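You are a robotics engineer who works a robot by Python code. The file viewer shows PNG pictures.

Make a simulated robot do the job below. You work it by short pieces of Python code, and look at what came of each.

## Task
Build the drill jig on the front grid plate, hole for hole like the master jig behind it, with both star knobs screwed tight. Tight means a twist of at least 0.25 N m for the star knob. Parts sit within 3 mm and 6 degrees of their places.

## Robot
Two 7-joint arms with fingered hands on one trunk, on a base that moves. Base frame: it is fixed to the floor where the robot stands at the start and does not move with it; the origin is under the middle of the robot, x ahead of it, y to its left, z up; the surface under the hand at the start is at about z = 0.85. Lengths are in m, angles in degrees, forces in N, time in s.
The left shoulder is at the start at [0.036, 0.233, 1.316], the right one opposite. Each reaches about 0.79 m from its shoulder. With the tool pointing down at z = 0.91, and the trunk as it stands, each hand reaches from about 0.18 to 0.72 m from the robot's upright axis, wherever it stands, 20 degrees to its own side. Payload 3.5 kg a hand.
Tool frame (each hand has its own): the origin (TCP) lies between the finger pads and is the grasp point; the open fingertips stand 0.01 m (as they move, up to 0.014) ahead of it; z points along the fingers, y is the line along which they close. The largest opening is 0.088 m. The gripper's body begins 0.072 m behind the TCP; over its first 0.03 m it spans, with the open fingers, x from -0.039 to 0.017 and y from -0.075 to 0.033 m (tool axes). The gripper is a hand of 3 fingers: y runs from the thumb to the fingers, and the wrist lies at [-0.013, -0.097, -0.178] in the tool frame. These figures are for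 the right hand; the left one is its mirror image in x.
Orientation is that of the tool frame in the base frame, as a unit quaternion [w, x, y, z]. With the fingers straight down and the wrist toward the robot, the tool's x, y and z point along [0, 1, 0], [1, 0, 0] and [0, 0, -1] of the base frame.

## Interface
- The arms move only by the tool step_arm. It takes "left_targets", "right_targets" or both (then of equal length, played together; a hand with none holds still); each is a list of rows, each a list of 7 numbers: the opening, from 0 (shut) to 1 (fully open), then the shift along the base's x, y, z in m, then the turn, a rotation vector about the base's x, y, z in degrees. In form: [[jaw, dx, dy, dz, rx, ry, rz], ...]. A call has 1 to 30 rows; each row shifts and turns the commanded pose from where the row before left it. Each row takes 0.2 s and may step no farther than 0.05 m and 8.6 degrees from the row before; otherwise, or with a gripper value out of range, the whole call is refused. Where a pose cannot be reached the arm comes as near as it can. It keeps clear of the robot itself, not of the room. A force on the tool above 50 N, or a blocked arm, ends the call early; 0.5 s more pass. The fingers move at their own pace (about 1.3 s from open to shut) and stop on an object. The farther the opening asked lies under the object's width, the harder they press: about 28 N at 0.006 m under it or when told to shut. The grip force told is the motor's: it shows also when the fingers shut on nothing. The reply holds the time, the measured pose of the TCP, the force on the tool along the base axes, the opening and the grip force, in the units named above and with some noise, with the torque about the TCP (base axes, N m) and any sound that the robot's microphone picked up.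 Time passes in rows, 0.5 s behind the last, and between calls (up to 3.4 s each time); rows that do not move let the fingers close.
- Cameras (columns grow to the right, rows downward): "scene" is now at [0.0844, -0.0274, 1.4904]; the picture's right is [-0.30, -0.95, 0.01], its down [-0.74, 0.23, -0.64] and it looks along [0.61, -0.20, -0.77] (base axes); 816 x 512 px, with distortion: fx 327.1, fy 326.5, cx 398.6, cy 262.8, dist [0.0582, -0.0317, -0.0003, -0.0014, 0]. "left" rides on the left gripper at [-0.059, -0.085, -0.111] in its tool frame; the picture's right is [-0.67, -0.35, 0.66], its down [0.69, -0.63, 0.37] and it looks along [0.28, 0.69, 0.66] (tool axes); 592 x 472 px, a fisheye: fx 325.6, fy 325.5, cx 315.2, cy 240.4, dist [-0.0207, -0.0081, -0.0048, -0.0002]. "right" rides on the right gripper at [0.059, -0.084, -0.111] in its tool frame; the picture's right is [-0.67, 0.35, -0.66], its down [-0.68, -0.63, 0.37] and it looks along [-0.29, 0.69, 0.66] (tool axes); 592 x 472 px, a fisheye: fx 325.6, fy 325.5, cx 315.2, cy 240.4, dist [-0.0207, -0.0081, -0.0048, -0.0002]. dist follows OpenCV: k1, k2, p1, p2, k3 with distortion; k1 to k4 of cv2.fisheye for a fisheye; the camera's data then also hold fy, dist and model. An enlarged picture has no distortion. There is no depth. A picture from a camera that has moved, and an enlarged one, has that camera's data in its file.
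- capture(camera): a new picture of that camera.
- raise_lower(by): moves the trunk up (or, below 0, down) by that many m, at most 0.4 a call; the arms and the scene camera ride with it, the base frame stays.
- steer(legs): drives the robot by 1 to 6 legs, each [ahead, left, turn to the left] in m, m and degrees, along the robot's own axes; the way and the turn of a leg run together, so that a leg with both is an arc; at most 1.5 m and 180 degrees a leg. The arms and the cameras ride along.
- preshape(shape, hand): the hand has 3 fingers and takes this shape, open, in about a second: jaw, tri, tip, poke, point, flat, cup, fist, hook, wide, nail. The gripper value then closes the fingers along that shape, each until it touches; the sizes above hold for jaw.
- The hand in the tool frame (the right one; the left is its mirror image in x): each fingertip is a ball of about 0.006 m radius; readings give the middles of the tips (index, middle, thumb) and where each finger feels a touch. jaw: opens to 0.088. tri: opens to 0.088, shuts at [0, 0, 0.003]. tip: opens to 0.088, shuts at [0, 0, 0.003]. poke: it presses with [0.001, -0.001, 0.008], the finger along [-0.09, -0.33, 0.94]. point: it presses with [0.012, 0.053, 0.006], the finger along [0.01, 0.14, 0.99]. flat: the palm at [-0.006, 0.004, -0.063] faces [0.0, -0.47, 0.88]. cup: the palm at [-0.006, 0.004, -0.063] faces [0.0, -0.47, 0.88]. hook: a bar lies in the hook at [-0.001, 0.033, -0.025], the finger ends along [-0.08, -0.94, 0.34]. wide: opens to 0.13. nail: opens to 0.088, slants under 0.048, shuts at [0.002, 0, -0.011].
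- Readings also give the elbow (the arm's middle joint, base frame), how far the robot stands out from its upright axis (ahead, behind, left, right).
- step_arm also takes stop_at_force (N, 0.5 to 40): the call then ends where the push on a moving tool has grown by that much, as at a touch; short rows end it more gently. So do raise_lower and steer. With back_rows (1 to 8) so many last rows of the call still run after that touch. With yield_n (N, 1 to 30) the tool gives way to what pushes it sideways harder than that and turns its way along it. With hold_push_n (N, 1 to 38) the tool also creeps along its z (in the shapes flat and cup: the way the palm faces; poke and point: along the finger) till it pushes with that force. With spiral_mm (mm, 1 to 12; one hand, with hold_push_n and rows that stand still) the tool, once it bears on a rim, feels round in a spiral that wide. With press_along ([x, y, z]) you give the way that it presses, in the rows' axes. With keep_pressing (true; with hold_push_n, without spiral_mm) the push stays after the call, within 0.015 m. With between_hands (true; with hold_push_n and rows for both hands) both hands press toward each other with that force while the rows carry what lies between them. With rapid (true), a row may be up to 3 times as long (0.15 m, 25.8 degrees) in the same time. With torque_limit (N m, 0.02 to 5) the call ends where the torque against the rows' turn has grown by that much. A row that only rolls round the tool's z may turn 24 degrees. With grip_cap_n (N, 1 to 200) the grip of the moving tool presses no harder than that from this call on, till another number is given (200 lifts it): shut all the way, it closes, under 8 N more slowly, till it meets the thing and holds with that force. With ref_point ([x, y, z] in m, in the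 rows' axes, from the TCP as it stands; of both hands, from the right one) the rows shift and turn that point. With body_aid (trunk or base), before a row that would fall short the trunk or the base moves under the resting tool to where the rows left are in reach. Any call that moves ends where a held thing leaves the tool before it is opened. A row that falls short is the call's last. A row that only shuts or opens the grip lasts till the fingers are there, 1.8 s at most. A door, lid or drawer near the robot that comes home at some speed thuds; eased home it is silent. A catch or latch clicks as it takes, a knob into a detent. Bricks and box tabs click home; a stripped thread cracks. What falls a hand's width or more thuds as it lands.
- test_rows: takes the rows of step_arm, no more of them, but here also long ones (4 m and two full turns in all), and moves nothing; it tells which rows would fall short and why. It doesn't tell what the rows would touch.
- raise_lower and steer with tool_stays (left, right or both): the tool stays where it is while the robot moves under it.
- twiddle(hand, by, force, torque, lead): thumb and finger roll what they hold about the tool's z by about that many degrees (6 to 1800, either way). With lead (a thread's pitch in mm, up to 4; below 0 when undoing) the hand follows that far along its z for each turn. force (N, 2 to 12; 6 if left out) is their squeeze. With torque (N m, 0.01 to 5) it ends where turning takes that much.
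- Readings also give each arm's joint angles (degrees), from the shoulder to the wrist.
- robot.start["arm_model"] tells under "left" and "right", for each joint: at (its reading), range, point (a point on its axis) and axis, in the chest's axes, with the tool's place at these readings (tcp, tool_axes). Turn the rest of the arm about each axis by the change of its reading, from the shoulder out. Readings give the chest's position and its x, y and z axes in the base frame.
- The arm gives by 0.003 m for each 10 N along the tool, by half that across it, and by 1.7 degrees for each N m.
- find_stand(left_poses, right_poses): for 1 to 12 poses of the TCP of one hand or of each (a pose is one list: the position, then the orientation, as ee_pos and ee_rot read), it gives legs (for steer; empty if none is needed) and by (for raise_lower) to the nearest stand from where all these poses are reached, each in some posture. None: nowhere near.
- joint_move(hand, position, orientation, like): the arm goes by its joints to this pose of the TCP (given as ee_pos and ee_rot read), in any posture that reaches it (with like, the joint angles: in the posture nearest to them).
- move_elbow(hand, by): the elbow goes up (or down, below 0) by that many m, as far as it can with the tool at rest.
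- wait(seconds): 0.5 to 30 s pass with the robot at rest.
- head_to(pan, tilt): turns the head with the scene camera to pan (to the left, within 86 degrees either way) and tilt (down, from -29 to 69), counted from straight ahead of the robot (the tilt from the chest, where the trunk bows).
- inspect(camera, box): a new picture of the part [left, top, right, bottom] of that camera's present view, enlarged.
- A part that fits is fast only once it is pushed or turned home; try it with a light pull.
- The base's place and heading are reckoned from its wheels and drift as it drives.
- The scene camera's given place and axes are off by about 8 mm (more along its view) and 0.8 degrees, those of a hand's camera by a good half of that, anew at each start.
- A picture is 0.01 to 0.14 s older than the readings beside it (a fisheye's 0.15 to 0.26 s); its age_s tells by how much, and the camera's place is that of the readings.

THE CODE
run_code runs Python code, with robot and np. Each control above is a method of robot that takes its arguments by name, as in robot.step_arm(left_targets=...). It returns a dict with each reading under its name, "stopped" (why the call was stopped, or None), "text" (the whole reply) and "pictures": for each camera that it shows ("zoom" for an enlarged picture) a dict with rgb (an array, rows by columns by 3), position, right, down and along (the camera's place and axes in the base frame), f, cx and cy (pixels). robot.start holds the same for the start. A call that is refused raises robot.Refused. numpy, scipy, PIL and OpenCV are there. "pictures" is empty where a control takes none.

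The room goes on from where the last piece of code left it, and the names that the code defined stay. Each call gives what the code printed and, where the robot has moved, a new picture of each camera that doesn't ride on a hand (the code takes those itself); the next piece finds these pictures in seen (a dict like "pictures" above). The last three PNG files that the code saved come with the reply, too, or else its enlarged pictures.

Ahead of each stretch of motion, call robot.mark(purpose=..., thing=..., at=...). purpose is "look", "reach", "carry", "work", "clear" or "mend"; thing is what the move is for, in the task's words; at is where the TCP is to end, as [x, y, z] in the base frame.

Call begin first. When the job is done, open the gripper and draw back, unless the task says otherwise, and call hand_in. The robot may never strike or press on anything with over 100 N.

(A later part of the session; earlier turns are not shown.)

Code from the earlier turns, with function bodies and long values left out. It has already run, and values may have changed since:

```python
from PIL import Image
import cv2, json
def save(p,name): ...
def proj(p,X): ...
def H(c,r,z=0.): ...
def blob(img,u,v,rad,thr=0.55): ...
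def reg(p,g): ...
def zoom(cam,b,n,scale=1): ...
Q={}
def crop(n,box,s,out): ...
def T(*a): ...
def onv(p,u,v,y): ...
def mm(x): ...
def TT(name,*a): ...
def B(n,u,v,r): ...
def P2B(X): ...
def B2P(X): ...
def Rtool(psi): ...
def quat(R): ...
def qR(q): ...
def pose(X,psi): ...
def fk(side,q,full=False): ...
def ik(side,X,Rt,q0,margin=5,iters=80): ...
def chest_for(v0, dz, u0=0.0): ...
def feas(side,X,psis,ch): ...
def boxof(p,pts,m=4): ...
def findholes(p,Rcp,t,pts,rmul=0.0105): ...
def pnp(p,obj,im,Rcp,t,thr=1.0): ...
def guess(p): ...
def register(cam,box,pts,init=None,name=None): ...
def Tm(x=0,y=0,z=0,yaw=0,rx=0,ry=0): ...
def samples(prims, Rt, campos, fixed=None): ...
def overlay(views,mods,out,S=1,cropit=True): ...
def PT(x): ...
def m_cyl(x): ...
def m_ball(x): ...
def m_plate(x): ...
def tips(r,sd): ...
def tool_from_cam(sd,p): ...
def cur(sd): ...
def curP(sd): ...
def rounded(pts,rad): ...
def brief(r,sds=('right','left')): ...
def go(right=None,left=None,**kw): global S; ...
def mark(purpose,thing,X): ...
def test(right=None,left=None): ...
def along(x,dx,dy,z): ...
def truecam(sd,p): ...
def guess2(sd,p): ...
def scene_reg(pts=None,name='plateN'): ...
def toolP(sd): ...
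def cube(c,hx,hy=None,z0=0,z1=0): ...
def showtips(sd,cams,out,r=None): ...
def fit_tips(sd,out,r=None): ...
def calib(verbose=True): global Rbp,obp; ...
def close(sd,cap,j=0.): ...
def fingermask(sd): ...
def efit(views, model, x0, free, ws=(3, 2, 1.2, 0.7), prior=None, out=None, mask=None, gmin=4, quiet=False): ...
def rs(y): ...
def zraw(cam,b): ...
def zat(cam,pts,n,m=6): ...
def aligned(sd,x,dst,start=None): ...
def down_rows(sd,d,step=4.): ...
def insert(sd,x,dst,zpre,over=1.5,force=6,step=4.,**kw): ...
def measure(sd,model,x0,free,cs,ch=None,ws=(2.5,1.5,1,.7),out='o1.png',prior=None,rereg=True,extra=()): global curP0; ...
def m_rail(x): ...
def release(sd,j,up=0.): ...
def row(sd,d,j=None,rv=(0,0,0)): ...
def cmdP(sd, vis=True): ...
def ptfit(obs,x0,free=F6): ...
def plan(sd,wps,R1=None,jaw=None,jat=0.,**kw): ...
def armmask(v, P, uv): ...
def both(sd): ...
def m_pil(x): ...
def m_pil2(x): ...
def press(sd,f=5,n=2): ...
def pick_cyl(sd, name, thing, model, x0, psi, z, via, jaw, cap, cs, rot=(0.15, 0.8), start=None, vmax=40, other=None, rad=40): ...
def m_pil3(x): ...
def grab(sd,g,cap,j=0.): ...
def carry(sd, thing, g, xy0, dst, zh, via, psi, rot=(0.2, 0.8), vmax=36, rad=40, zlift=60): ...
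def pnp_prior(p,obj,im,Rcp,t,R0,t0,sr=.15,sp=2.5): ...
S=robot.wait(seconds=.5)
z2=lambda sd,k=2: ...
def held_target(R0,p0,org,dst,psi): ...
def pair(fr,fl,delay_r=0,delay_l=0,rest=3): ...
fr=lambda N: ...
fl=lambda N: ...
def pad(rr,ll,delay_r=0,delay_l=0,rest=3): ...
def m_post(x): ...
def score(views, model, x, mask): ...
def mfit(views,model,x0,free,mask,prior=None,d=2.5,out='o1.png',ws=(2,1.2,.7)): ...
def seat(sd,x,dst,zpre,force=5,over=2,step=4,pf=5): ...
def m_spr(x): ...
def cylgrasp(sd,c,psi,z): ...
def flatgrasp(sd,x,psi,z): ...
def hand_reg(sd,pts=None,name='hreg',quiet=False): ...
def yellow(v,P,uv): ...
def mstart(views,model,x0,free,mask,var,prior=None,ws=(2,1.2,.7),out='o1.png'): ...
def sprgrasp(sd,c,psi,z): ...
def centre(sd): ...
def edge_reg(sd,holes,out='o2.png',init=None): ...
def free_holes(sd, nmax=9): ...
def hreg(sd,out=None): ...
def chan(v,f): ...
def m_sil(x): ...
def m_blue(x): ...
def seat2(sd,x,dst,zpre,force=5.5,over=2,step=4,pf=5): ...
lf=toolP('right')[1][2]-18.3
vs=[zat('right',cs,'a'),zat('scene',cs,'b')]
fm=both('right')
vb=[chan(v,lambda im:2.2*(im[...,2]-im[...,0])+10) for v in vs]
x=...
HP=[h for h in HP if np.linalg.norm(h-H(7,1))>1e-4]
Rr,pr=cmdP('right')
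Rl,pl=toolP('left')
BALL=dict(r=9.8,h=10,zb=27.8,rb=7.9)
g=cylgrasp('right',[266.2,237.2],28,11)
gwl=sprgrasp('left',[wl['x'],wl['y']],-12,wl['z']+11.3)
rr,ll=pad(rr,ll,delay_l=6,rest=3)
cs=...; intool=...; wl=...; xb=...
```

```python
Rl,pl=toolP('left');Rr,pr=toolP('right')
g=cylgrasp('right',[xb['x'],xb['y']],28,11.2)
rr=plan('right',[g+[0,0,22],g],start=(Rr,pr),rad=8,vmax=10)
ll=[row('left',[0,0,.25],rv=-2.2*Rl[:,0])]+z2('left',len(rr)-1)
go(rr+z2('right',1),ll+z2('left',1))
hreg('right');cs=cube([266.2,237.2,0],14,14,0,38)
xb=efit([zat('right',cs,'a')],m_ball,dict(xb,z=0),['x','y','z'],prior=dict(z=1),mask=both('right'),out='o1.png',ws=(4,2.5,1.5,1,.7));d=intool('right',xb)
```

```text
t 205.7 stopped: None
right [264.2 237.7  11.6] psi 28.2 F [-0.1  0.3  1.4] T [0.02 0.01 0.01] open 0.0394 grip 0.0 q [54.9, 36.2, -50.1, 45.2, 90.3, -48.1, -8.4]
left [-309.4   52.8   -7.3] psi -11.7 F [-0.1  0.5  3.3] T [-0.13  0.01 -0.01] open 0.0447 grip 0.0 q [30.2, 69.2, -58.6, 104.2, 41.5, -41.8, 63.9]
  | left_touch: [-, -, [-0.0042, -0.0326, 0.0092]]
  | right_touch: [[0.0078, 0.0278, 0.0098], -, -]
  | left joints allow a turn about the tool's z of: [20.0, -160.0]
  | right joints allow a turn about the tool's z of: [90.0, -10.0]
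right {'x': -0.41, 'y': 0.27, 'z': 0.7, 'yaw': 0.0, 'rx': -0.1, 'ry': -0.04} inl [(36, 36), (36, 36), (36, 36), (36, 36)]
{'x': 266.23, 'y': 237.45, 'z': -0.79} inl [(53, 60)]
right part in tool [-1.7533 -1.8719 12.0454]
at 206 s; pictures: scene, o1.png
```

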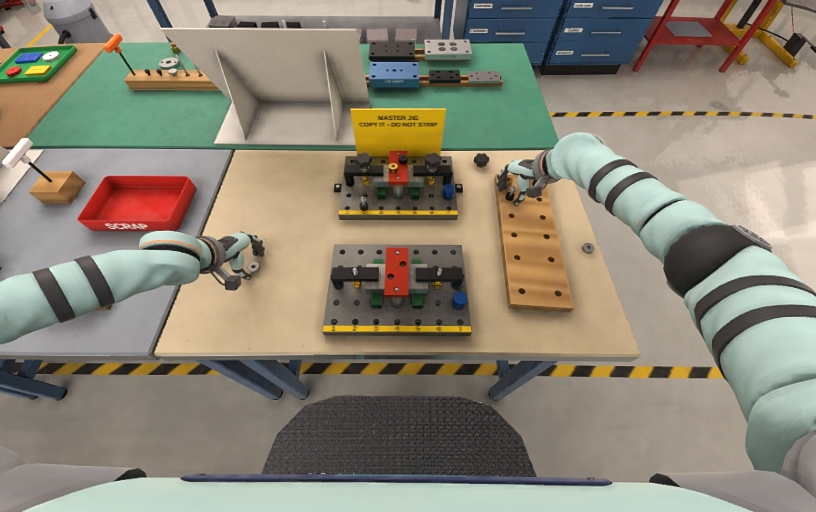

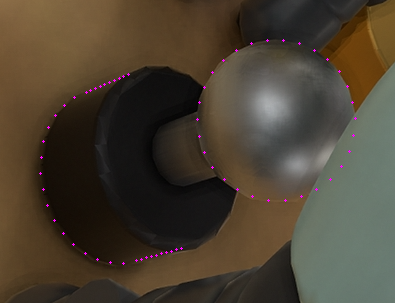

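```python
Rl,pl=toolP('left')
go([row('right',[0,0,.5]),row('right',[0,0,0])],[row('left',[.6,-.3,.3],rv=1.6*Rl[:,0]),row('left',[0,0,0])]);print(S['left_fingertips'],S['right_fingertips'])
hreg('left');cs=cube([-307.8,50,-20],15,15,0,9);WASH=dict(r=12,h=8,ri=4.45)
R,p=toolP('left')
wl=efit([zat('left',cs,'c')],m_cyl,dict(wl,z=p[2]-11,**WASH),['x','y'],out='o2.png',mask=both('left'),ws=(4,2.5,1.5,1,.7));d=intool('left',wl)
if -1.5<d[0]<3.2 and -4<d[1]<1.5:
    go([row('right',[0,0,0],0)],[row('left',[0,0,0],0)],grip_cap_n=6.5);print(S['right_fingertips'],S['left_fingertips']);cr=centre('right');cl=centre('left')
    save(zat('left',cube([-307.8,50,-20],25,25,0,15),'a'),'a.png')
```

```text
t 206.2 stopped: None
right [264.  238.2  11.6] psi 28.2 F [ 0.1  0.  -0.2] T [ 0.03  0.02 -0.03] open 0.0394 grip 0.0 q [55.0, 36.2, -50.1, 45.2, 90.4, -48.2, -8.3]
left [-308.2   52.4   -7.9] psi -11.8 F [-0.1  0.2  3.6] T [-0.1   0.05  0.  ] open 0.0446 grip 0.1 q [31.8, 69.2, -59.8, 103.8, 44.5, -43.0, 62.8]
  | left_touch: [-, -, [-0.0033, -0.0321, 0.01]]
  | left joints allow a turn about the tool's z of: [20.0, -160.0]
  | right joints allow a turn about the tool's z of: [90.0, -10.0]
[[-0.0048, 0.0283, 0.0038], [0.0089, 0.028, 0.0029], [-0.0001, -0.0285, 0.0017]] [[0.0041, 0.026, 0.0034], [-0.0095, 0.0267, 0.0024], [-0.0008, -0.0275, 0.0026]]
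left {'x': -0.72, 'y': 0.94, 'z': -2.73, 'yaw': 0.0, 'rx': 0.02, 'ry': 0.04} inl [(32, 32), (4, 7)]
{'x': -307.93, 'y': 49.32} inl [(63, 98)]
left part in tool [ 0.3123 -2.2696 10.9893]
t 207.9 stopped: None
right [264.3 238.   12.1] psi 28.2 F [-0.1 -0.2  0.6] T [ 0.07 -0.01 -0.06] open 0.0094 grip 4.3 q [55.0, 36.2, -50.1, 45.3, 90.4, -48.3, -8.3]
left [-307.9   52.2   -7.8] psi -11.7 F [ 0.  -1.1  2.7] T [-0.08  0.01  0.03] open 0.0146 grip 6.7 q [31.7, 69.2, -59.7, 103.8, 44.5, -43.0, 62.9]
  | left_mean force: [-0.63, 0.34, 3.65]
  | left_touch: [[-0.0045, 0.0064, 0.0024], [0.0055, 0.0048, 0.0033], [-0.0016, -0.021, 0.0068]]
  | right_mean force: [-0.17, -0.02, 0.35]
  | right_touch: [[0.0035, 0.0071, 0.0038], [-0.0064, 0.0058, 0.0034], [0.0001, -0.0121, 0.0033]]
  | left joints allow a turn about the tool's z of: [20.0, -160.0]
  | right joints allow a turn about the tool's z of: [90.0, -10.0]
[[0.0055, 0.0103, 0.004], [-0.0098, 0.0092, 0.0041], [-0.0006, -0.016, 0.0031]] [[-0.0049, 0.0093, 0.0041], [0.0084, 0.009, 0.0037], [-0.0005, -0.0215, 0.0031]]
centre by touch [-0.3241 -2.1239] r 9.985162159958287
centre by touch [-1.5384 -7.14  ] r 13.860123513827775
at 208 s; pictures: scene, o2.png, a.png
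```

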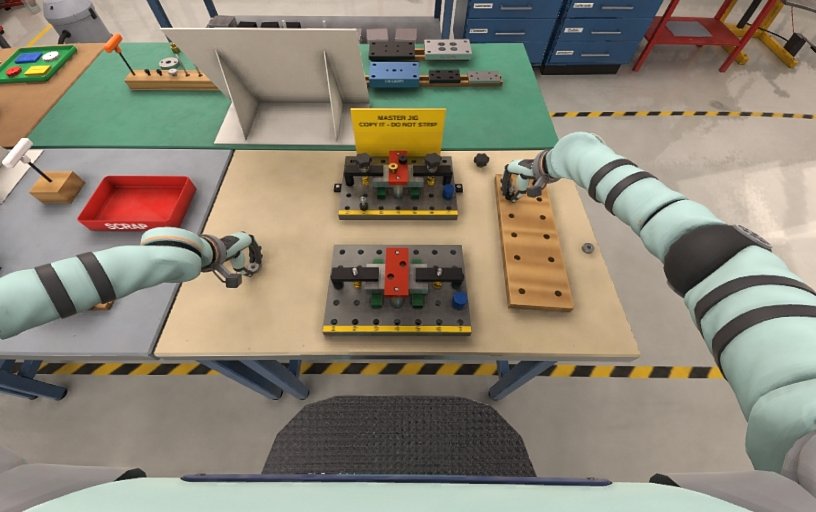

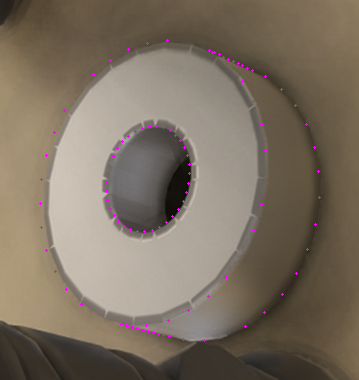

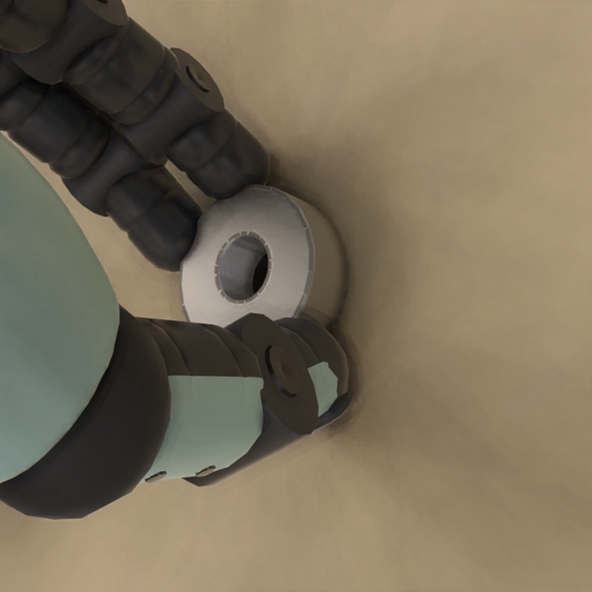

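```python
hreg('left');Rl,pl=toolP('left')
wl=efit([zat('left',cube([-307.8,48,-20],18,18,0,9),'c')],m_cyl,dict(wl,y=wl['y']-3.5,z=pl[2]-11),['x','y'],out='o2.png',mask=both('left'),ws=(4,2.5,1.5,1,.7));d=intool('left',wl)
tgt=held_target(Rl,pl,[wl['x'],wl['y'],wl['z']],[-80,0,66],-45)
ll=[row('left',[0,0,3]),row('left',[0,0,6])]+plan('left',[pl+[0,0,90],tgt+[0,0,26],tgt],-45,start=(Rl,pl+[0,0,8]),rad=40,rot=(.2,.85),vmax=32)+z2('left',3)
if test(left=ll):
    mark('carry','washer',tgt-[0,0,19]);go(left=ll);cl=centre('left')
    scene_reg();hreg('left');R,p=toolP('left');print(p);cs=cube([-80,0,66],18,18,-15,12)
    vs=[zat('left',cs,'a'),zat('scene',cs,'b')];o=p+R@d
    x=mfit(vs,m_cyl,dict(WASH,x=o[0],y=o[1],z=o[2],rx=0,ry=0),['x','y','z','rx','ry'],both('left'),prior=dict(rx=5,ry=5,z=1.5),d=1.5)
```

```text
left {'x': -0.24, 'y': 2.24, 'z': -0.22, 'yaw': 0.09, 'rx': -0.04, 'ry': 0.03} inl [(36, 36), (36, 36)]
{'x': -308.99, 'y': 47.78} inl [(47, 66)]
left part in tool [ 1.1198 -2.6606 10.9812]
t 211.8 stopped: None
left [-77.6   2.4  77. ] psi -44.8 F [ 0.   0.2 -0.6] T [ 0.   -0.01  0.01] open 0.0123 grip 6.7 q [50.9, 52.6, -67.1, 120.4, 58.7, -64.8, 56.5]
  | left_mean force: [0.18, -0.11, -0.11]
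  | left_touch: [[-0.0042, 0.0065, 0.0036], [0.0058, 0.005, 0.0031], [-0.0007, -0.015, 0.0032]]
  | right_mean force: [-0.65, 0.77, 0.65]
  | right_touch: [[0.0029, 0.0077, 0.0044], [-0.0068, 0.0058, 0.0029], [-0.0002, -0.0122, 0.0027]]
  | left joints allow a turn about the tool's z of: [270.0, -80.0]
centre by touch [-0.6562 -3.958 ] r 11.042101180929622
scene 26 of 26 rms 0.08 origin [ 0.5241 -0.1516  0.8589] rpy [  -0.0397   -0.2773 -105.8664]
left {'x': 0.86, 'y': 0.92, 'z': 0.8, 'yaw': -0.01, 'rx': -0.05, 'ry': -0.1} inl [(34, 36), (36, 36), (36, 36), (36, 36), (36, 36), (36, 36), (35, 35), (36, 36), (36, 36)]
[-78.3305   1.6468  76.2353]
2542 {'x': -79.91, 'y': 1.48, 'z': 64.83, 'rx': -0.48, 'ry': -0.36}
2532 {'x': -79.94, 'y': 1.45, 'z': 64.83, 'rx': -0.73, 'ry': -0.06}
2528 {'x': -79.92, 'y': 1.5, 'z': 64.79, 'rx': -0.57, 'ry': -0.19}
2526 {'x': -79.91, 'y': 1.48, 'z': 64.81, 'rx': -0.61, 'ry': -0.25}
at 212 s; pictures: scene, o2.png, o1.png
```

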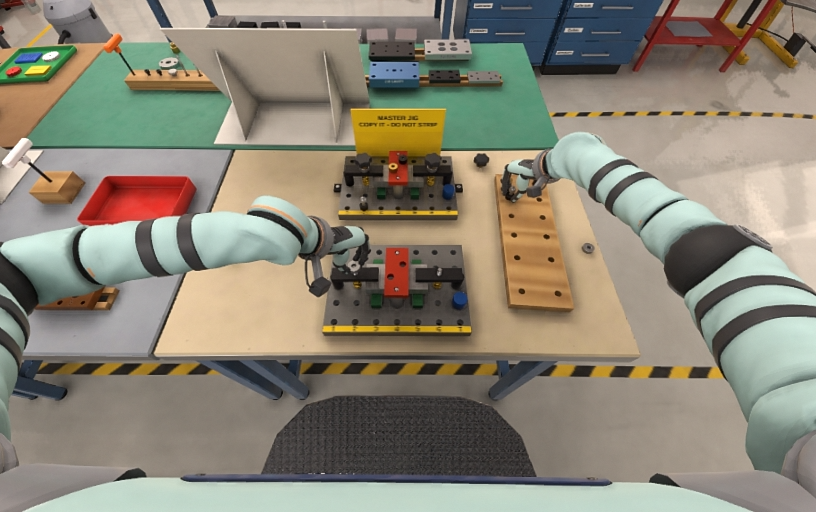

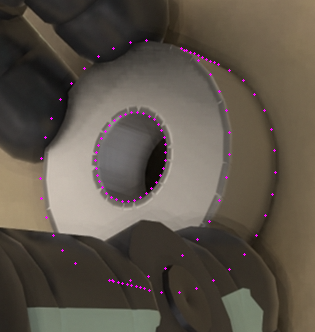

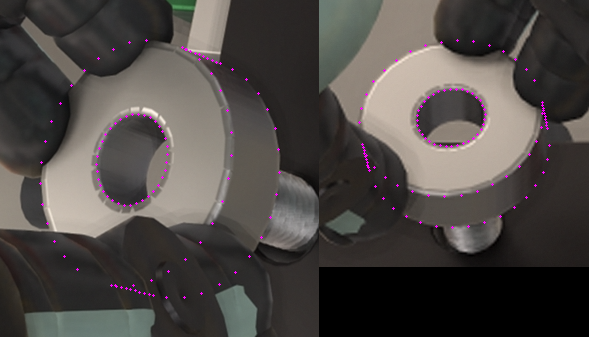

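```python
lf=seat2('left',x,dict(x=-80,y=0,z=47.2,yaw=0),63.8,force=5,over=1.2,step=4,pf=0)
scene_reg();cs=cube([-80,0,47+max(lf,0)],18,18,-8,18);vs=[zat('left',cs,'a'),zat('scene',cs,'b')]
x=mfit(vs,m_cyl,dict(WASH,x=-80,y=0,z=47.2+max(lf,0),rx=0,ry=0),['x','y','z','rx','ry'],both('left'),prior=dict(rx=5,ry=5,z=1.5),d=1)
```

```text
t 212.7 stopped: None
left [-76.7   1.5  77. ] psi -45.1 F [-0.7 -0.4 -0.2] T [-0.01 -0.01  0.01] open 0.0123 grip 6.8 q [50.8, 52.5, -67.3, 120.6, 58.3, -65.1, 56.5]
  | left_touch: [[-0.0042, 0.0068, 0.0042], [0.0061, 0.0041, 0.0027], [0.0001, -0.015, 0.0026]]
  | right_touch: [[0.0032, 0.0072, 0.0042], [-0.0066, 0.0054, 0.0027], [-0.0001, -0.0129, 0.0033]]
  | left joints allow a turn about the tool's z of: [270.0, -70.0]
left {'x': 1.13, 'y': 0.25, 'z': 1.08, 'yaw': 0.19, 'rx': -0.26, 'ry': -0.15} inl [(34, 36), (36, 36), (36, 36), (36, 36), (36, 36), (36, 36), (33, 34), (36, 36), (36, 36)]
err [-0.592  -0.7495  0.5033]
t 214.3 stopped: None
left [-75.7   2.1  60.1] psi -45.1 F [-0.2 -0.4  0.4] T [0.02 0.01 0.03] open 0.0119 grip 6.6 q [49.0, 51.2, -67.9, 118.7, 55.7, -63.4, 55.4]
  | left_touch: [[-0.0035, 0.0071, 0.0048], [0.006, 0.0046, 0.0034], [-0.0002, -0.0146, 0.0031]]
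  | right_touch: [[0.0036, 0.0073, 0.0038], [-0.0072, 0.0064, 0.0028], [-0.0004, -0.0113, 0.0029]]
  | left joints allow a turn about the tool's z of: [270.0, -100.0]
above seat -0.8
left {'x': 0.65, 'y': 1.45, 'z': -1.87, 'yaw': 0.05, 'rx': -0.15, 'ry': -0.01} inl [(34, 36), (36, 36), (36, 36), (36, 36), (36, 36), (34, 34), (36, 36), (36, 36), (36, 36)]
seen above seat 1.5 [-77.2365   0.8727  60.0732]
scene 21 of 21 rms 0.05 origin [ 0.5242 -0.1516  0.8589] rpy [  -0.0155   -0.2649 -105.8661]
2372 {'x': -79.44, 'y': 0.21, 'z': 48.85, 'rx': 0.35, 'ry': 1.92}
2366 {'x': -79.44, 'y': 0.19, 'z': 48.84, 'rx': 0.28, 'ry': 1.88}
2349 {'x': -79.45, 'y': 0.13, 'z': 48.84, 'rx': 0.01, 'ry': 1.87}
2337 {'x': -79.42, 'y': 0.21, 'z': 49.09, 'rx': 1.14, 'ry': 1.47}
at 214 s; pictures: scene, o1.png
```

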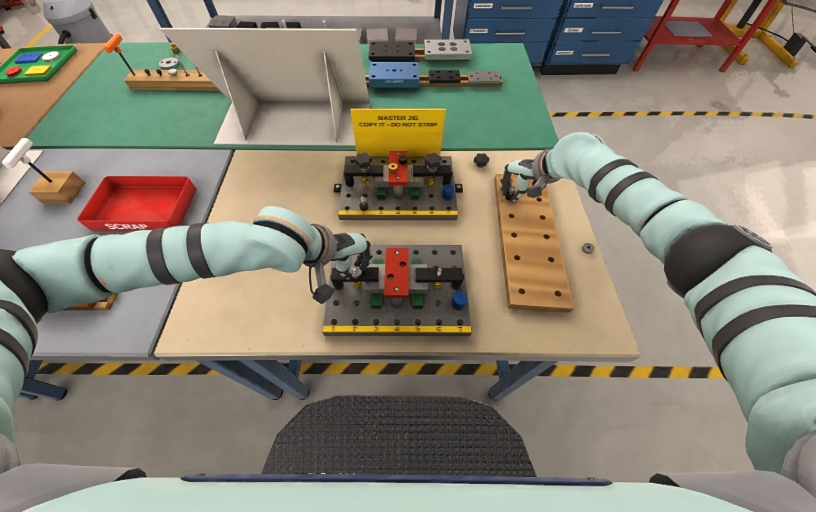

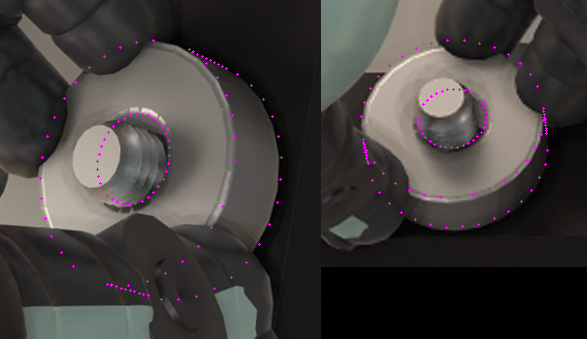

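```python
def ortho(v,c,z,half=30,ppm=8):
    g=(np.arange(2*half*ppm)+.5)/ppm-half;X,Y=np.meshgrid(c[0]+g,c[1]-g);P=np.c_[X.ravel(),Y.ravel(),np.full(X.size,z)]/1000
    uv=proj(v,P).astype(np.float32).reshape(*X.shape,2);return cv2.remap(v['rgb'],uv[...,0],uv[...,1],cv2.INTER_CUBIC)
def gam(im,g=.55): return (255*(im/255.)**g).astype(np.uint8)
kR=zat('scene',cube([215.3,366.6,-20],24,24,0,30),'kR');hreg('right')
try: kRr=zat('right',cube([215.3,366.6,-20],24,24,0,30),'kRr')
except Exception as e: print(e);kRr=Q['mL']
t=[ortho(Q['l1L'],(-362,89),8.3),ortho(Q['l1'],(-362,89),8.3),ortho(Q['l2'],(-362,89),8.3)]
t2=[ortho(kR,(215.3,366.6),8.3),ortho(kRr,(215.3,366.6),8.3),ortho(Q['mL'],(215.3,366.6),8.3)]
Image.fromarray(gam(np.vstack([np.hstack(t),np.hstack(t2)]))).save('o1.png')
mk=dict(x=-80,y=285,z=0)
overlay([Q['mk'],Q['mks']],[([('circ',0,0,47.5,12,'near'),('circ',0,0,55.5,12,'near'),('circ',0,0,55.5,10,'near'),('side',0,0,55,68,10),('circ',0,0,69.5,20,'near'),('circ',0,0,83.5,20,'all')],PT(mk))],'o2.png',cropit=False)
```

```text
right {'x': -0.96, 'y': 0.45, 'z': 1.33, 'yaw': 0.03, 'rx': -0.09, 'ry': -0.05} inl [(36, 36), (36, 36), (36, 36), (36, 36)]
at 214 s; pictures: o1.png, o2.png
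```

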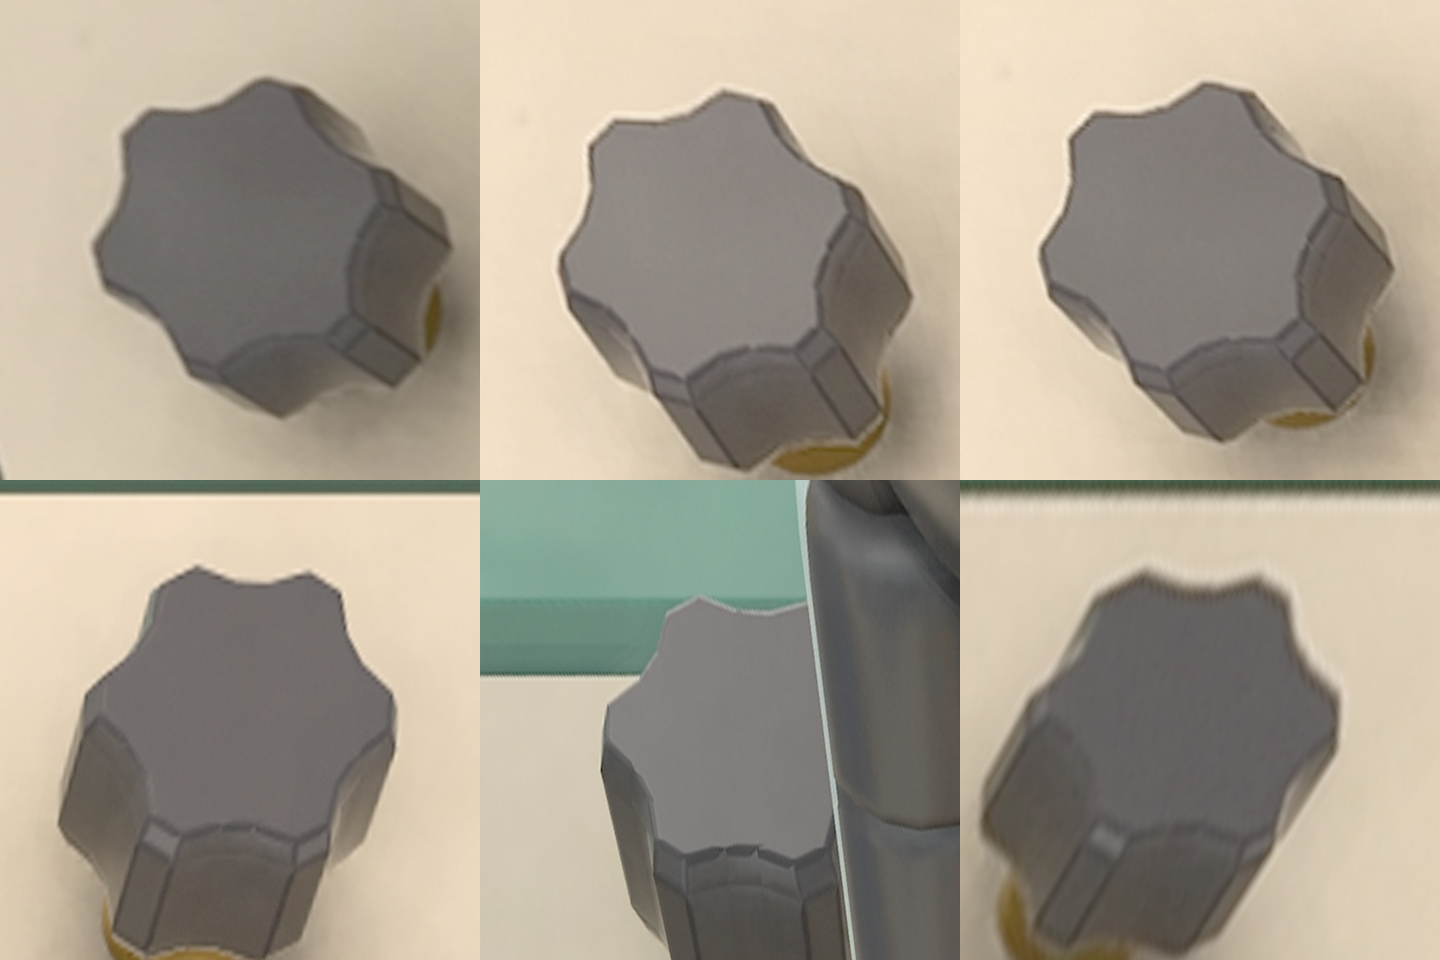

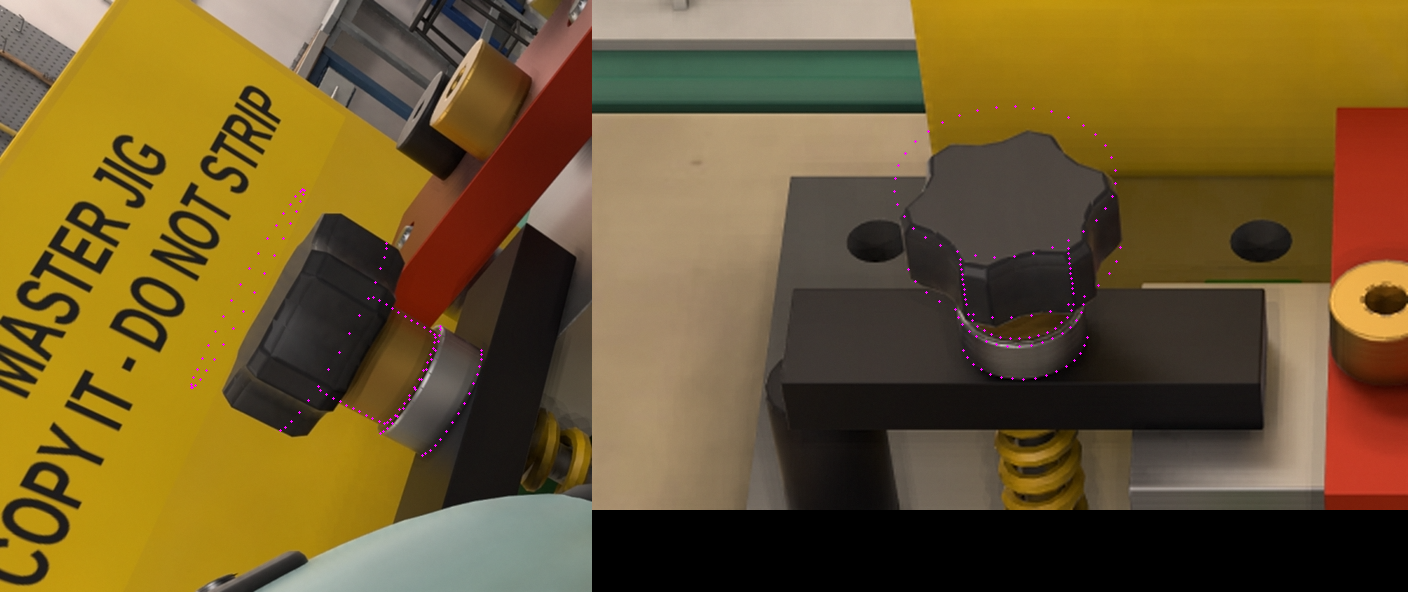

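```python
_samples=samples
def star_pts(R=20.,Rv=16.2,w=7.5):
    P=[];D=[]
    for k in range(6):
        a0=60*k
        for a in(-4,0,4): 
            r=R*np.cos(np.radians(w))/np.cos(np.radians(a));P.append([r*np.cos(np.radians(a0+a)),r*np.sin(np.radians(a0+a))]);D.append([-np.sin(np.radians(a0)),np.cos(np.radians(a0))])
        hc=R*np.sin(np.radians(30-w));dc=R*np.cos(np.radians(30-w));sag=dc-Rv;rho=(hc*hc+sag*sag)/(2*sag);al=np.arcsin(hc/rho);m=np.radians(a0+30);e=np.array([np.cos(m),np.sin(m)]);t=np.array([-e[1],e[0]])
        for b in np.linspace(-.8,.8,7)*al: P.append(e*(Rv+rho-rho*np.cos(b))+t*rho*np.sin(b));D.append(e*np.sin(b)+t*np.cos(b))
    return np.array(P),np.array(D)
def samples(prims,Rt,campos,fixed=None):
    o=[p for p in prims if p[0]!='star'];R,t=Rt;c=R.T@(np.array(campos)-t)*1000;out=[_samples(o,Rt,campos)] if o else []
    for _,z,sc,Rl_,Rv,mode in [p for p in prims if p[0]=='star']:
        P,D=star_pts(Rl_,Rv);P=P*sc;n=np.c_[D[:,1],-D[:,0]];d=c[:2]-P;d/=np.linalg.norm(d,axis=1)[:,None];f=(n*d).sum(1);side=(P/np.linalg.norm(P,axis=1)[:,None]*d).sum(1)
        vis={'all':np.ones(len(P),bool),'far':(f<-.15)&(side<0),'near':(f>.15)&(side>0)}[mode]
        out.append((np.c_[P,np.full(len(P),z)]/1000@R.T+t,np.c_[D,np.zeros(len(D))]@R.T,vis))
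    return tuple(np.concatenate([x[i] for x in out]) for i in range(3))
def m_knob(x):
    pr=[('star',x['h'],x['sc'],x['R'],x['Rv'],'all'),('star',x['hb']+1.2,1,x['R'],x['Rv'],'near')]
    if x.get('hub',1): pr+=[('circ',0,0,0.3,x['rh'],'near')]
    return pr,PT(x)
def brighten(v):
    q=dict(v);q['rgb']=gam(v['rgb'],.6);q['raw']=v;return q
KN=dict(h=24,hb=10,R=20,Rv=16.2,sc=.94,rh=10)
def hubmask(x0):
    # hub points are only seen below the star's outline
    def m(v,P,uv):
        o=np.array([x0['x'],x0['y'],x0['z']])/1000;c=np.array(v['position']);low=P[:,2]<o[2]+.005
        s_=(o[2]+.0115-P[:,2])/(c[2]-P[:,2]);Y=P+(c-P)*s_[:,None];return ~low|(np.hypot(*(Y-o)[:,:2].T)>.0185)
    return m
vs=[brighten(Q[k]) for k in('l1L','l1','l2')]
kl=mstart(vs,m_knob,dict(KN,x=-362.5,y=89,z=-20,yaw=15,h=26,hb=12),['x','y','yaw','h','hb','R','Rv','sc'],hubmask(dict(x=-362.5,y=89,z=-20)),dict(h=(-2,0,2),y=(0,1.5)),out='o1.png',prior=dict(sc=.02,R=.5,Rv=.5))
vs=[brighten(Q[k]) for k in('kR','m2','mL')]
kr=mstart(vs,m_knob,dict(kl,x=215.3,y=367.5,yaw=-2),['x','y','yaw','h','hb'],hubmask(dict(x=215.3,y=367.5,z=-20)),dict(h=(-1,1),y=(0,1.5)),out='o2.png')
vs=[brighten(Q[k]) for k in('mks','mk','mL2','m1')]
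km=mstart(vs,m_knob,dict(kl,x=-80,y=285,z=55.5,h=24,hb=10,yaw=20,hub=0),['x','y','yaw','h','hb'],lambda v,P,uv:np.ones(len(P),bool),dict(yaw=(-10,0,10),h=(-1,1)),out='o3.png')
```

```text
5705 {'x': -366.76, 'y': 93.98, 'yaw': 15.43, 'h': 23.67, 'hb': 8.95, 'R': 19.38, 'Rv': 16.16, 'sc': 0.94}
5616 {'x': -366.32, 'y': 93.41, 'yaw': 15.38, 'h': 24.4, 'hb': 8.95, 'R': 19.78, 'Rv': 16.45, 'sc': 0.92}
5609 {'x': -366.18, 'y': 93.81, 'yaw': 15.29, 'h': 23.91, 'hb': 9.46, 'R': 19.51, 'Rv': 16.54, 'sc': 0.94}
5038 {'x': -365.86, 'y': 93.09, 'yaw': 14.25, 'h': 23.21, 'hb': 10.03, 'R': 19.22, 'Rv': 15.86, 'sc': 1.03}
4600 {'x': 217.18, 'y': 373.15, 'yaw': -2.74, 'h': 24.53, 'hb': 6.2}
3905 {'x': 214.15, 'y': 367.0, 'yaw': 0.72, 'h': 27.17, 'hb': 11.17}
3151 {'x': 214.25, 'y': 367.26, 'yaw': 1.86, 'h': 24.6, 'hb': 10.91}
3140 {'x': 217.17, 'y': 373.11, 'yaw': 4.0, 'h': 21.46, 'hb': 6.39}
7376 {'x': -80.17, 'y': 285.41, 'yaw': 14.85, 'h': 23.94, 'hb': 8.99}
7372 {'x': -80.17, 'y': 285.42, 'yaw': 14.83, 'h': 23.95, 'hb': 9.0}
7372 {'x': -80.16, 'y': 285.42, 'yaw': 14.88, 'h': 23.93, 'hb': 8.99}
7366 {'x': -80.17, 'y': 285.43, 'yaw': 14.84, 'h': 23.94, 'hb': 8.99}
at 214 s; pictures: o1.png, o2.png, o3.png
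```

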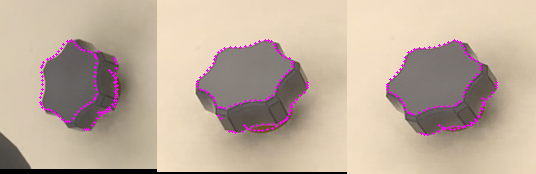

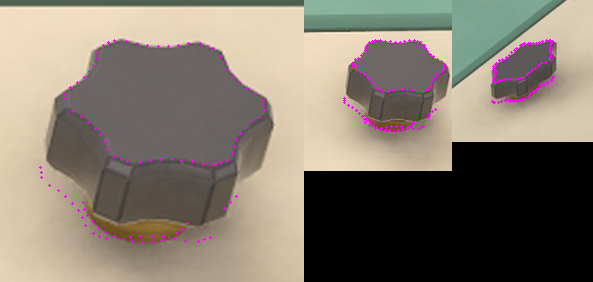

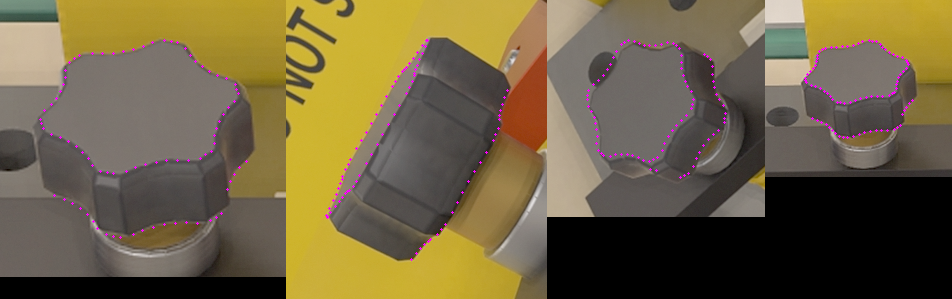

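```python
KN=dict(h=24,hb=9.2,R=19.7,Rv=16.3,sc=.935,rh=10)
mark('clear','washer',[-77,1,100])
go(left=[row('left',[0,0,-1.2]),row('left',[0,0,0],.48)])
hreg('left');Rl,pl=cmdP('left');hreg('right');Rr,pr=toolP('right')
org=pr+Rr[:,0]*cr[0]+Rr[:,1]*cr[1];org[2]=0
tgt=held_target(Rr,pr,org,[-80,-80,19],68)
gk=sprgrasp('left',[-366.5,93.7],-44.6,-.5)
ll=plan('left',[pl+[0,0,42],gk+[0,0,85],gk+[0,0,28]],-44.6,start=(Rl,pl),rad=35,vmax=42,jaw=.68,jat=.3)
rr=plan('right',[pr+[0,0,72],[120,-10,112],tgt+[0,0,68],tgt],68,start=(Rr,pr),rad=45,rot=(.15,.85),vmax=42)
print(len(rr),len(ll));rr,ll=pad(rr,ll,delay_r=1,rest=3)
if test(rr,ll):
    mark('carry','ball-ended part',tgt-[0,0,19]);go(rr,ll);c=centre('right')
    scene_reg();hreg('right');hreg('left');R,p=toolP('right');print(p,toolP('left')[1]);cs=cube([-80,-80,19],15,15,-19,38)
    vs=[zat('right',cs,'a'),zat('scene',cs,'b')];o=p+R[:,0]*c[0]+R[:,1]*c[1]
    def m_ball2(x): return m_ball(x)[0]+[('circ',0,0,x['h'],x['r']-.5,'near')],PT(x)
    x=mfit(vs,m_ball2,dict(BALL,r=9.9,x=o[0],y=o[1],z=p[2]-11.7,rx=0,ry=0),['x','y','z','rx','ry'],both('right'),prior=dict(rx=5,ry=5,z=1),d=1.5)
```

```text
t 216.1 stopped: None
left [-77.2   2.1  57.6] psi -45.1 F [ 0.1 -0.6  0.1] T [-0.02 -0.03  0.  ] open 0.0432 grip 0.1 q [48.9, 51.1, -68.0, 118.5, 55.5, -63.3, 55.3]
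  | right_touch: [[0.0034, 0.0074, 0.0044], [-0.0069, 0.0057, 0.0026], [-0.0001, -0.0115, 0.003]]
  | left joints allow a turn about the tool's z of: [270.0, -100.0]
left {'x': 0.03, 'y': 1.54, 'z': 1.23, 'yaw': 0.05, 'rx': -0.23, 'ry': -0.02} inl [(34, 36), (36, 36), (36, 36), (36, 36), (36, 36), (35, 35), (36, 36), (36, 36), (36, 36)]
right {'x': -1.01, 'y': 0.47, 'z': 1.3, 'yaw': 0.01, 'rx': -0.09, 'ry': -0.06} inl [(36, 36), (36, 36), (36, 36), (36, 36)]
20 13
rows 24
t 221.8 stopped: None
right [-83.4 -78.5  31.2] psi 67.7 F [-0.5  0.2  0.6] T [-0.02 -0.01 -0.02] open 0.0106 grip 6.2 q [50.3, 22.3, -73.4, 107.4, 55.6, -69.4, 44.3]
left [-365.4   94.9   29.1] psi -44.8 F [ 0.2 -0.3 -0.3] T [0.03 0.03 0.01] open 0.0577 grip 0.1 q [39.7, 70.5, -57.7, 80.5, 119.0, -42.3, -34.4]
  | left_mean force: [0.02, 0.03, -0.01]
  | right_mean force: [-0.12, 0.0, -0.72]
  | right_touch: [[0.0044, 0.0057, 0.0039], [-0.0074, 0.0056, 0.0028], [0.0, -0.0108, 0.0027]]
  | left joints allow a turn about the tool's z of: [80.0, -10.0]
  | right joints allow a turn about the tool's z of: [70.0, -260.0]
centre by touch [-1.4387 -1.5797] r 9.331902533123568
scene 18 of 18 rms 0.07 origin [ 0.5241 -0.1516  0.859 ] rpy [  -0.0219   -0.2644 -105.8719]
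right {'x': 0.11, 'y': 0.82, 'z': 1.22, 'yaw': -0.03, 'rx': -0.01, 'ry': -0.08} inl [(36, 36), (29, 33), (36, 36), (36, 36)]
left {'x': 0.26, 'y': 1.92, 'z': 0.21, 'yaw': 0.16, 'rx': -0.15, 'ry': -0.08} inl [(36, 36), (36, 36), (36, 36), (36, 36), (36, 36), (36, 36), (36, 36)]
[-82.7423 -77.6411  30.4935] [-365.2751   94.2326   27.9591]
1621 {'x': -80.86, 'y': -76.05, 'z': 19.37, 'rx': 1.37, 'ry': -1.1}
1618 {'x': -80.85, 'y': -76.05, 'z': 19.4, 'rx': 1.41, 'ry': -1.06}
1618 {'x': -80.86, 'y': -76.04, 'z': 19.39, 'rx': 1.42, 'ry': -1.05}
1618 {'x': -80.87, 'y': -76.03, 'z': 19.37, 'rx': 1.43, 'ry': -1.04}
at 222 s; pictures: scene, o1.png
```

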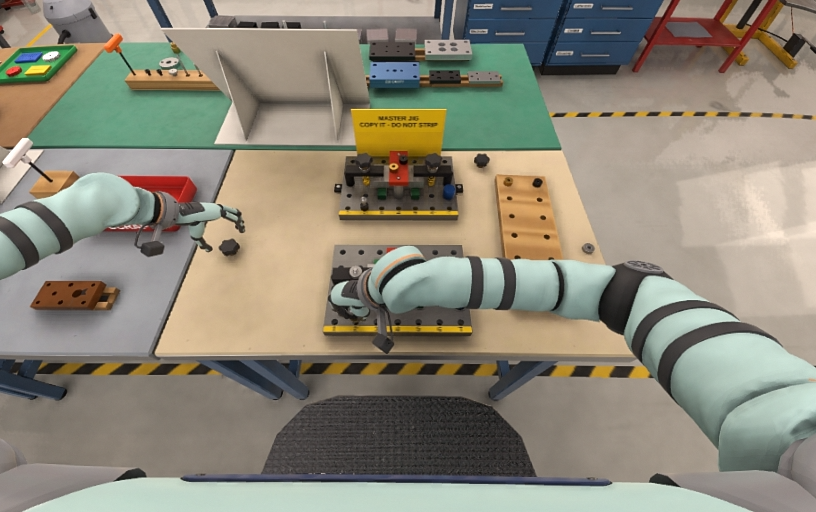

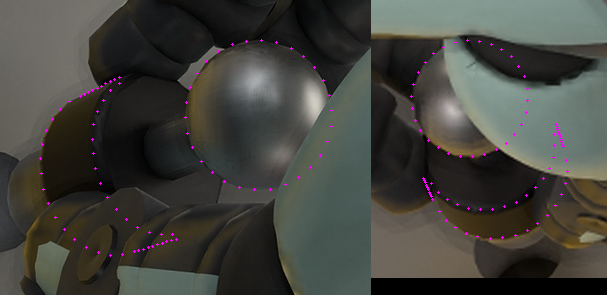

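```python
lf=seat2('right',x,dict(x=-80,y=-80,z=0,yaw=0),17,force=5,pf=4)
scene_reg();cs=cube([-80,-80,max(lf,0)],15,15,-6,38);vs=[zat('right',cs,'a'),zat('scene',cs,'b')]
x=mfit(vs,m_ball2,dict(BALL,r=9.9,x=-80,y=-80,z=max(lf,0),rx=0,ry=0),['x','y','z','rx','ry'],both('right'),prior=dict(rx=5,ry=5,z=1),d=1.5)
```

```text
t 222.5 stopped: None
right [-81.3 -81.9  28.7] psi 67.7 F [ 1.2 -0.8 -0.9] T [ 0.02 -0.    0.02] open 0.0106 grip 6.9 q [49.4, 23.0, -73.3, 107.7, 55.5, -67.7, 43.6]
  | right_touch: [[0.0041, 0.0064, 0.004], [-0.0076, 0.0057, 0.0026], [0.0001, -0.0112, 0.0034]]
  | right joints allow a turn about the tool's z of: [70.0, -260.0]
right {'x': 0.62, 'y': -0.32, 'z': 1.26, 'yaw': -0.09, 'rx': -0.46, 'ry': 0.1} inl [(36, 36), (24, 25), (36, 36), (36, 36)]
err [-0.0237 -1.0971 -0.5132]
t 223.9 stopped: stopped in row 4 (right hand): the force on the tool changed by as much as was asked; the commanded pose now lies on the row's line, as far along as the tool got
right [-81.  -84.   24.7] psi 67.7 F [-0.  -0.3  0.3] T [ 0.03 -0.03  0.01] open 0.0108 grip 6.1 q [48.9, 23.1, -73.5, 107.8, 54.9, -67.5, 43.5]
  | right_touch: [[0.0047, 0.0057, 0.0039], [-0.0064, 0.0054, 0.0031], [-0.0003, -0.0111, 0.0031]]
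  | right joints allow a turn about the tool's z of: [70.0, -260.0]
  | stopped in row 4 (right hand): the force on the tool changed by as much as was asked; the commanded pose now lies on the row's line, as far along as the tool got
above seat 13.5
right {'x': -1.2, 'y': 2.29, 'z': 2.7, 'yaw': -0.11, 'rx': -1.12, 'ry': -0.16} inl [(36, 36), (36, 36), (23, 26)]
seen above seat 13.6 [-80.3262 -83.2771  24.8003]
scene 19 of 19 rms 0.08 origin [ 0.524  -0.1517  0.859 ] rpy [  -0.0282   -0.2536 -105.8712]
1318 {'x': -79.01, 'y': -81.03, 'z': 13.14, 'rx': 0.2, 'ry': -0.45}
1317 {'x': -78.98, 'y': -81.05, 'z': 13.16, 'rx': 0.22, 'ry': -0.47}
1315 {'x': -79.01, 'y': -80.99, 'z': 13.08, 'rx': 0.3, 'ry': -0.48}
1315 {'x': -79.01, 'y': -81.01, 'z': 13.1, 'rx': 0.26, 'ry': -0.48}
at 224 s; pictures: scene, o1.png
```

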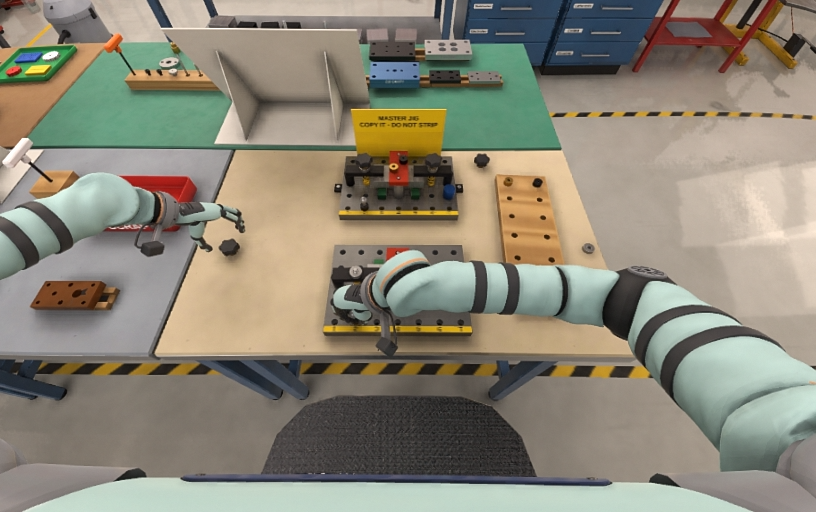

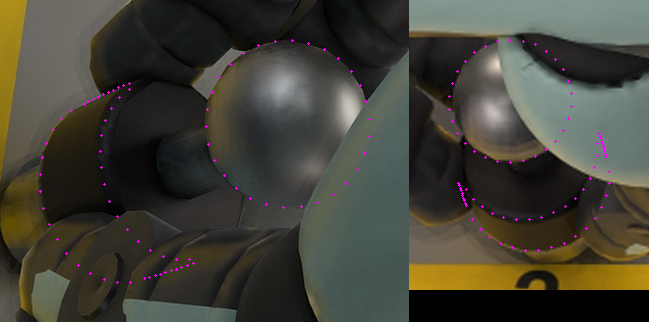

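```python
mark('mend','ball-ended part',[-81,-82,11])
go([row('right',[-1,1,.6])]+z2('right',2)+down_rows('right',15.5,4),stop_at_force=5)
zz=B2P(S['right_ee_pos'])[2]*1000
if zz<15 and S['right_ft_force'][2]<2.5: press('right',4,3)
hreg('right');lf=toolP('right')[1][2]-11.5;print(toolP('right')[1])
scene_reg();cs=cube([-80,-80,max(lf,0)],15,15,-6,38);vs=[zat('right',cs,'a'),zat('scene',cs,'b')]
x=mfit(vs,m_ball2,dict(BALL,r=9.9,x=-80,y=-80,z=max(lf,0),rx=0,ry=0),['x','y','z','rx','ry'],both('right'),prior=dict(rx=5,ry=5,z=1),d=1.5)
```

```text
t 225.5 stopped: stopped in row 5 (right hand): the force on the tool changed by as much as was asked; the commanded pose now lies on the row's line, as far along as the tool got
right [-83.1 -83.3  25.3] psi 67.7 F [-0.1  0.6 -1. ] T [ 0.02 -0.01  0.02] open 0.0108 grip 6.5 q [49.0, 22.7, -73.5, 107.2, 55.0, -67.3, 43.3]
  | right_touch: [[0.004, 0.0058, 0.004], [-0.0073, 0.0066, 0.0028], [-0.0012, -0.0106, 0.0021]]
  | right joints allow a turn about the tool's z of: [70.0, -260.0]
  | stopped in row 5 (right hand): the force on the tool changed by as much as was asked; the commanded pose now lies on the row's line, as far along as the tool got
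right {'x': -0.86, 'y': 1.96, 'z': 3.37, 'yaw': -0.07, 'rx': -0.87, 'ry': -0.12} inl [(36, 36), (36, 36), (19, 27)]
[-82.1388 -82.0469  24.2925]
scene 19 of 19 rms 0.16 origin [ 0.524  -0.1516  0.8592] rpy [  -0.0499   -0.2765 -105.8819]
1329 {'x': -80.21, 'y': -80.33, 'z': 13.88, 'rx': -1.01, 'ry': -0.17}
1328 {'x': -80.2, 'y': -80.35, 'z': 13.9, 'rx': -1.01, 'ry': -0.15}
1328 {'x': -80.19, 'y': -80.34, 'z': 13.91, 'rx': -0.98, 'ry': -0.17}
1327 {'x': -80.2, 'y': -80.35, 'z': 13.91, 'rx': -0.99, 'ry': -0.14}
at 225 s; pictures: scene, o1.png
```

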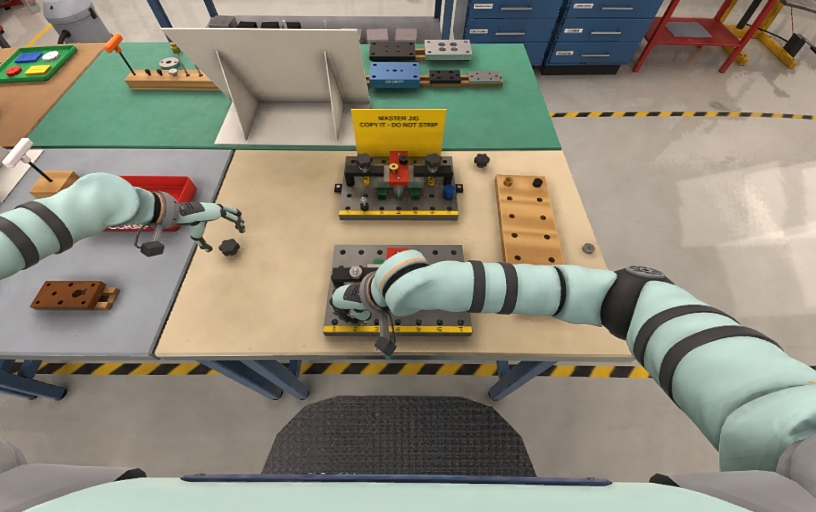

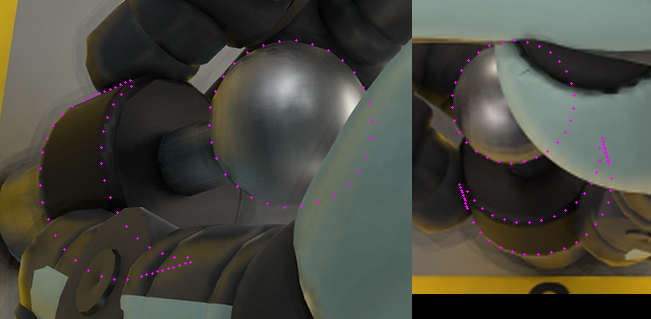

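```python
mark('work','ball-ended part',[-82,-82,11])
go(z2('right',8),hold_push_n=5,spiral_mm=3,grip_cap_n=9)
hreg('right');lf=toolP('right')[1][2]-11.5;print(toolP('right')[1])
scene_reg();cs=cube([-80,-80,max(lf,0)],15,15,-6,38);vs=[zat('right',cs,'a'),zat('scene',cs,'b')]
x=mfit(vs,m_ball2,dict(BALL,r=9.9,x=-80,y=-80,z=max(lf,0),rx=0,ry=0),['x','y','z','rx','ry'],both('right'),prior=dict(rx=5,ry=5,z=1),d=1.5)
```

```text
t 244.3 stopped: None
right [-84.8 -83.   11.3] psi 67.7 F [ 1.6  3.  -0.7] T [ 0.02 -0.03  0.  ] open 0.0096 grip 9.1 q [47.8, 21.7, -74.1, 105.3, 53.2, -66.0, 42.2]
  | left_mean force: [0.0, -0.03, 0.09]
  | right_mean force: [1.12, 0.03, 2.57]
  | right_touch: [[0.0038, 0.0049, 0.0028], [-0.0075, 0.0068, 0.0051], [-0.0004, -0.0123, 0.0029]]
  | right joints allow a turn about the tool's z of: [70.0, -260.0]
  | the right tool went since the first touch: [0.0003, 0.002, 0.0004]
right {'x': -0.4, 'y': -0.87, 'z': 1.94, 'yaw': -0.03, 'rx': 0.01, 'ry': 0.02} inl [(36, 36), (32, 35), (0, 0)]
[-84.0623 -82.2284  11.495 ]
scene 18 of 18 rms 0.08 origin [ 0.5241 -0.1517  0.859 ] rpy [  -0.026    -0.2692 -105.8737]
1558 {'x': -80.49, 'y': -81.0, 'z': 1.48, 'rx': 4.63, 'ry': -0.88}
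1554 {'x': -80.42, 'y': -81.04, 'z': 1.52, 'rx': 4.6, 'ry': -0.98}
1544 {'x': -80.45, 'y': -81.11, 'z': 1.5, 'rx': 4.41, 'ry': -0.87}
1541 {'x': -80.75, 'y': -80.7, 'z': 1.42, 'rx': 5.15, 'ry': -0.42}
at 244 s; pictures: scene, o1.png
```

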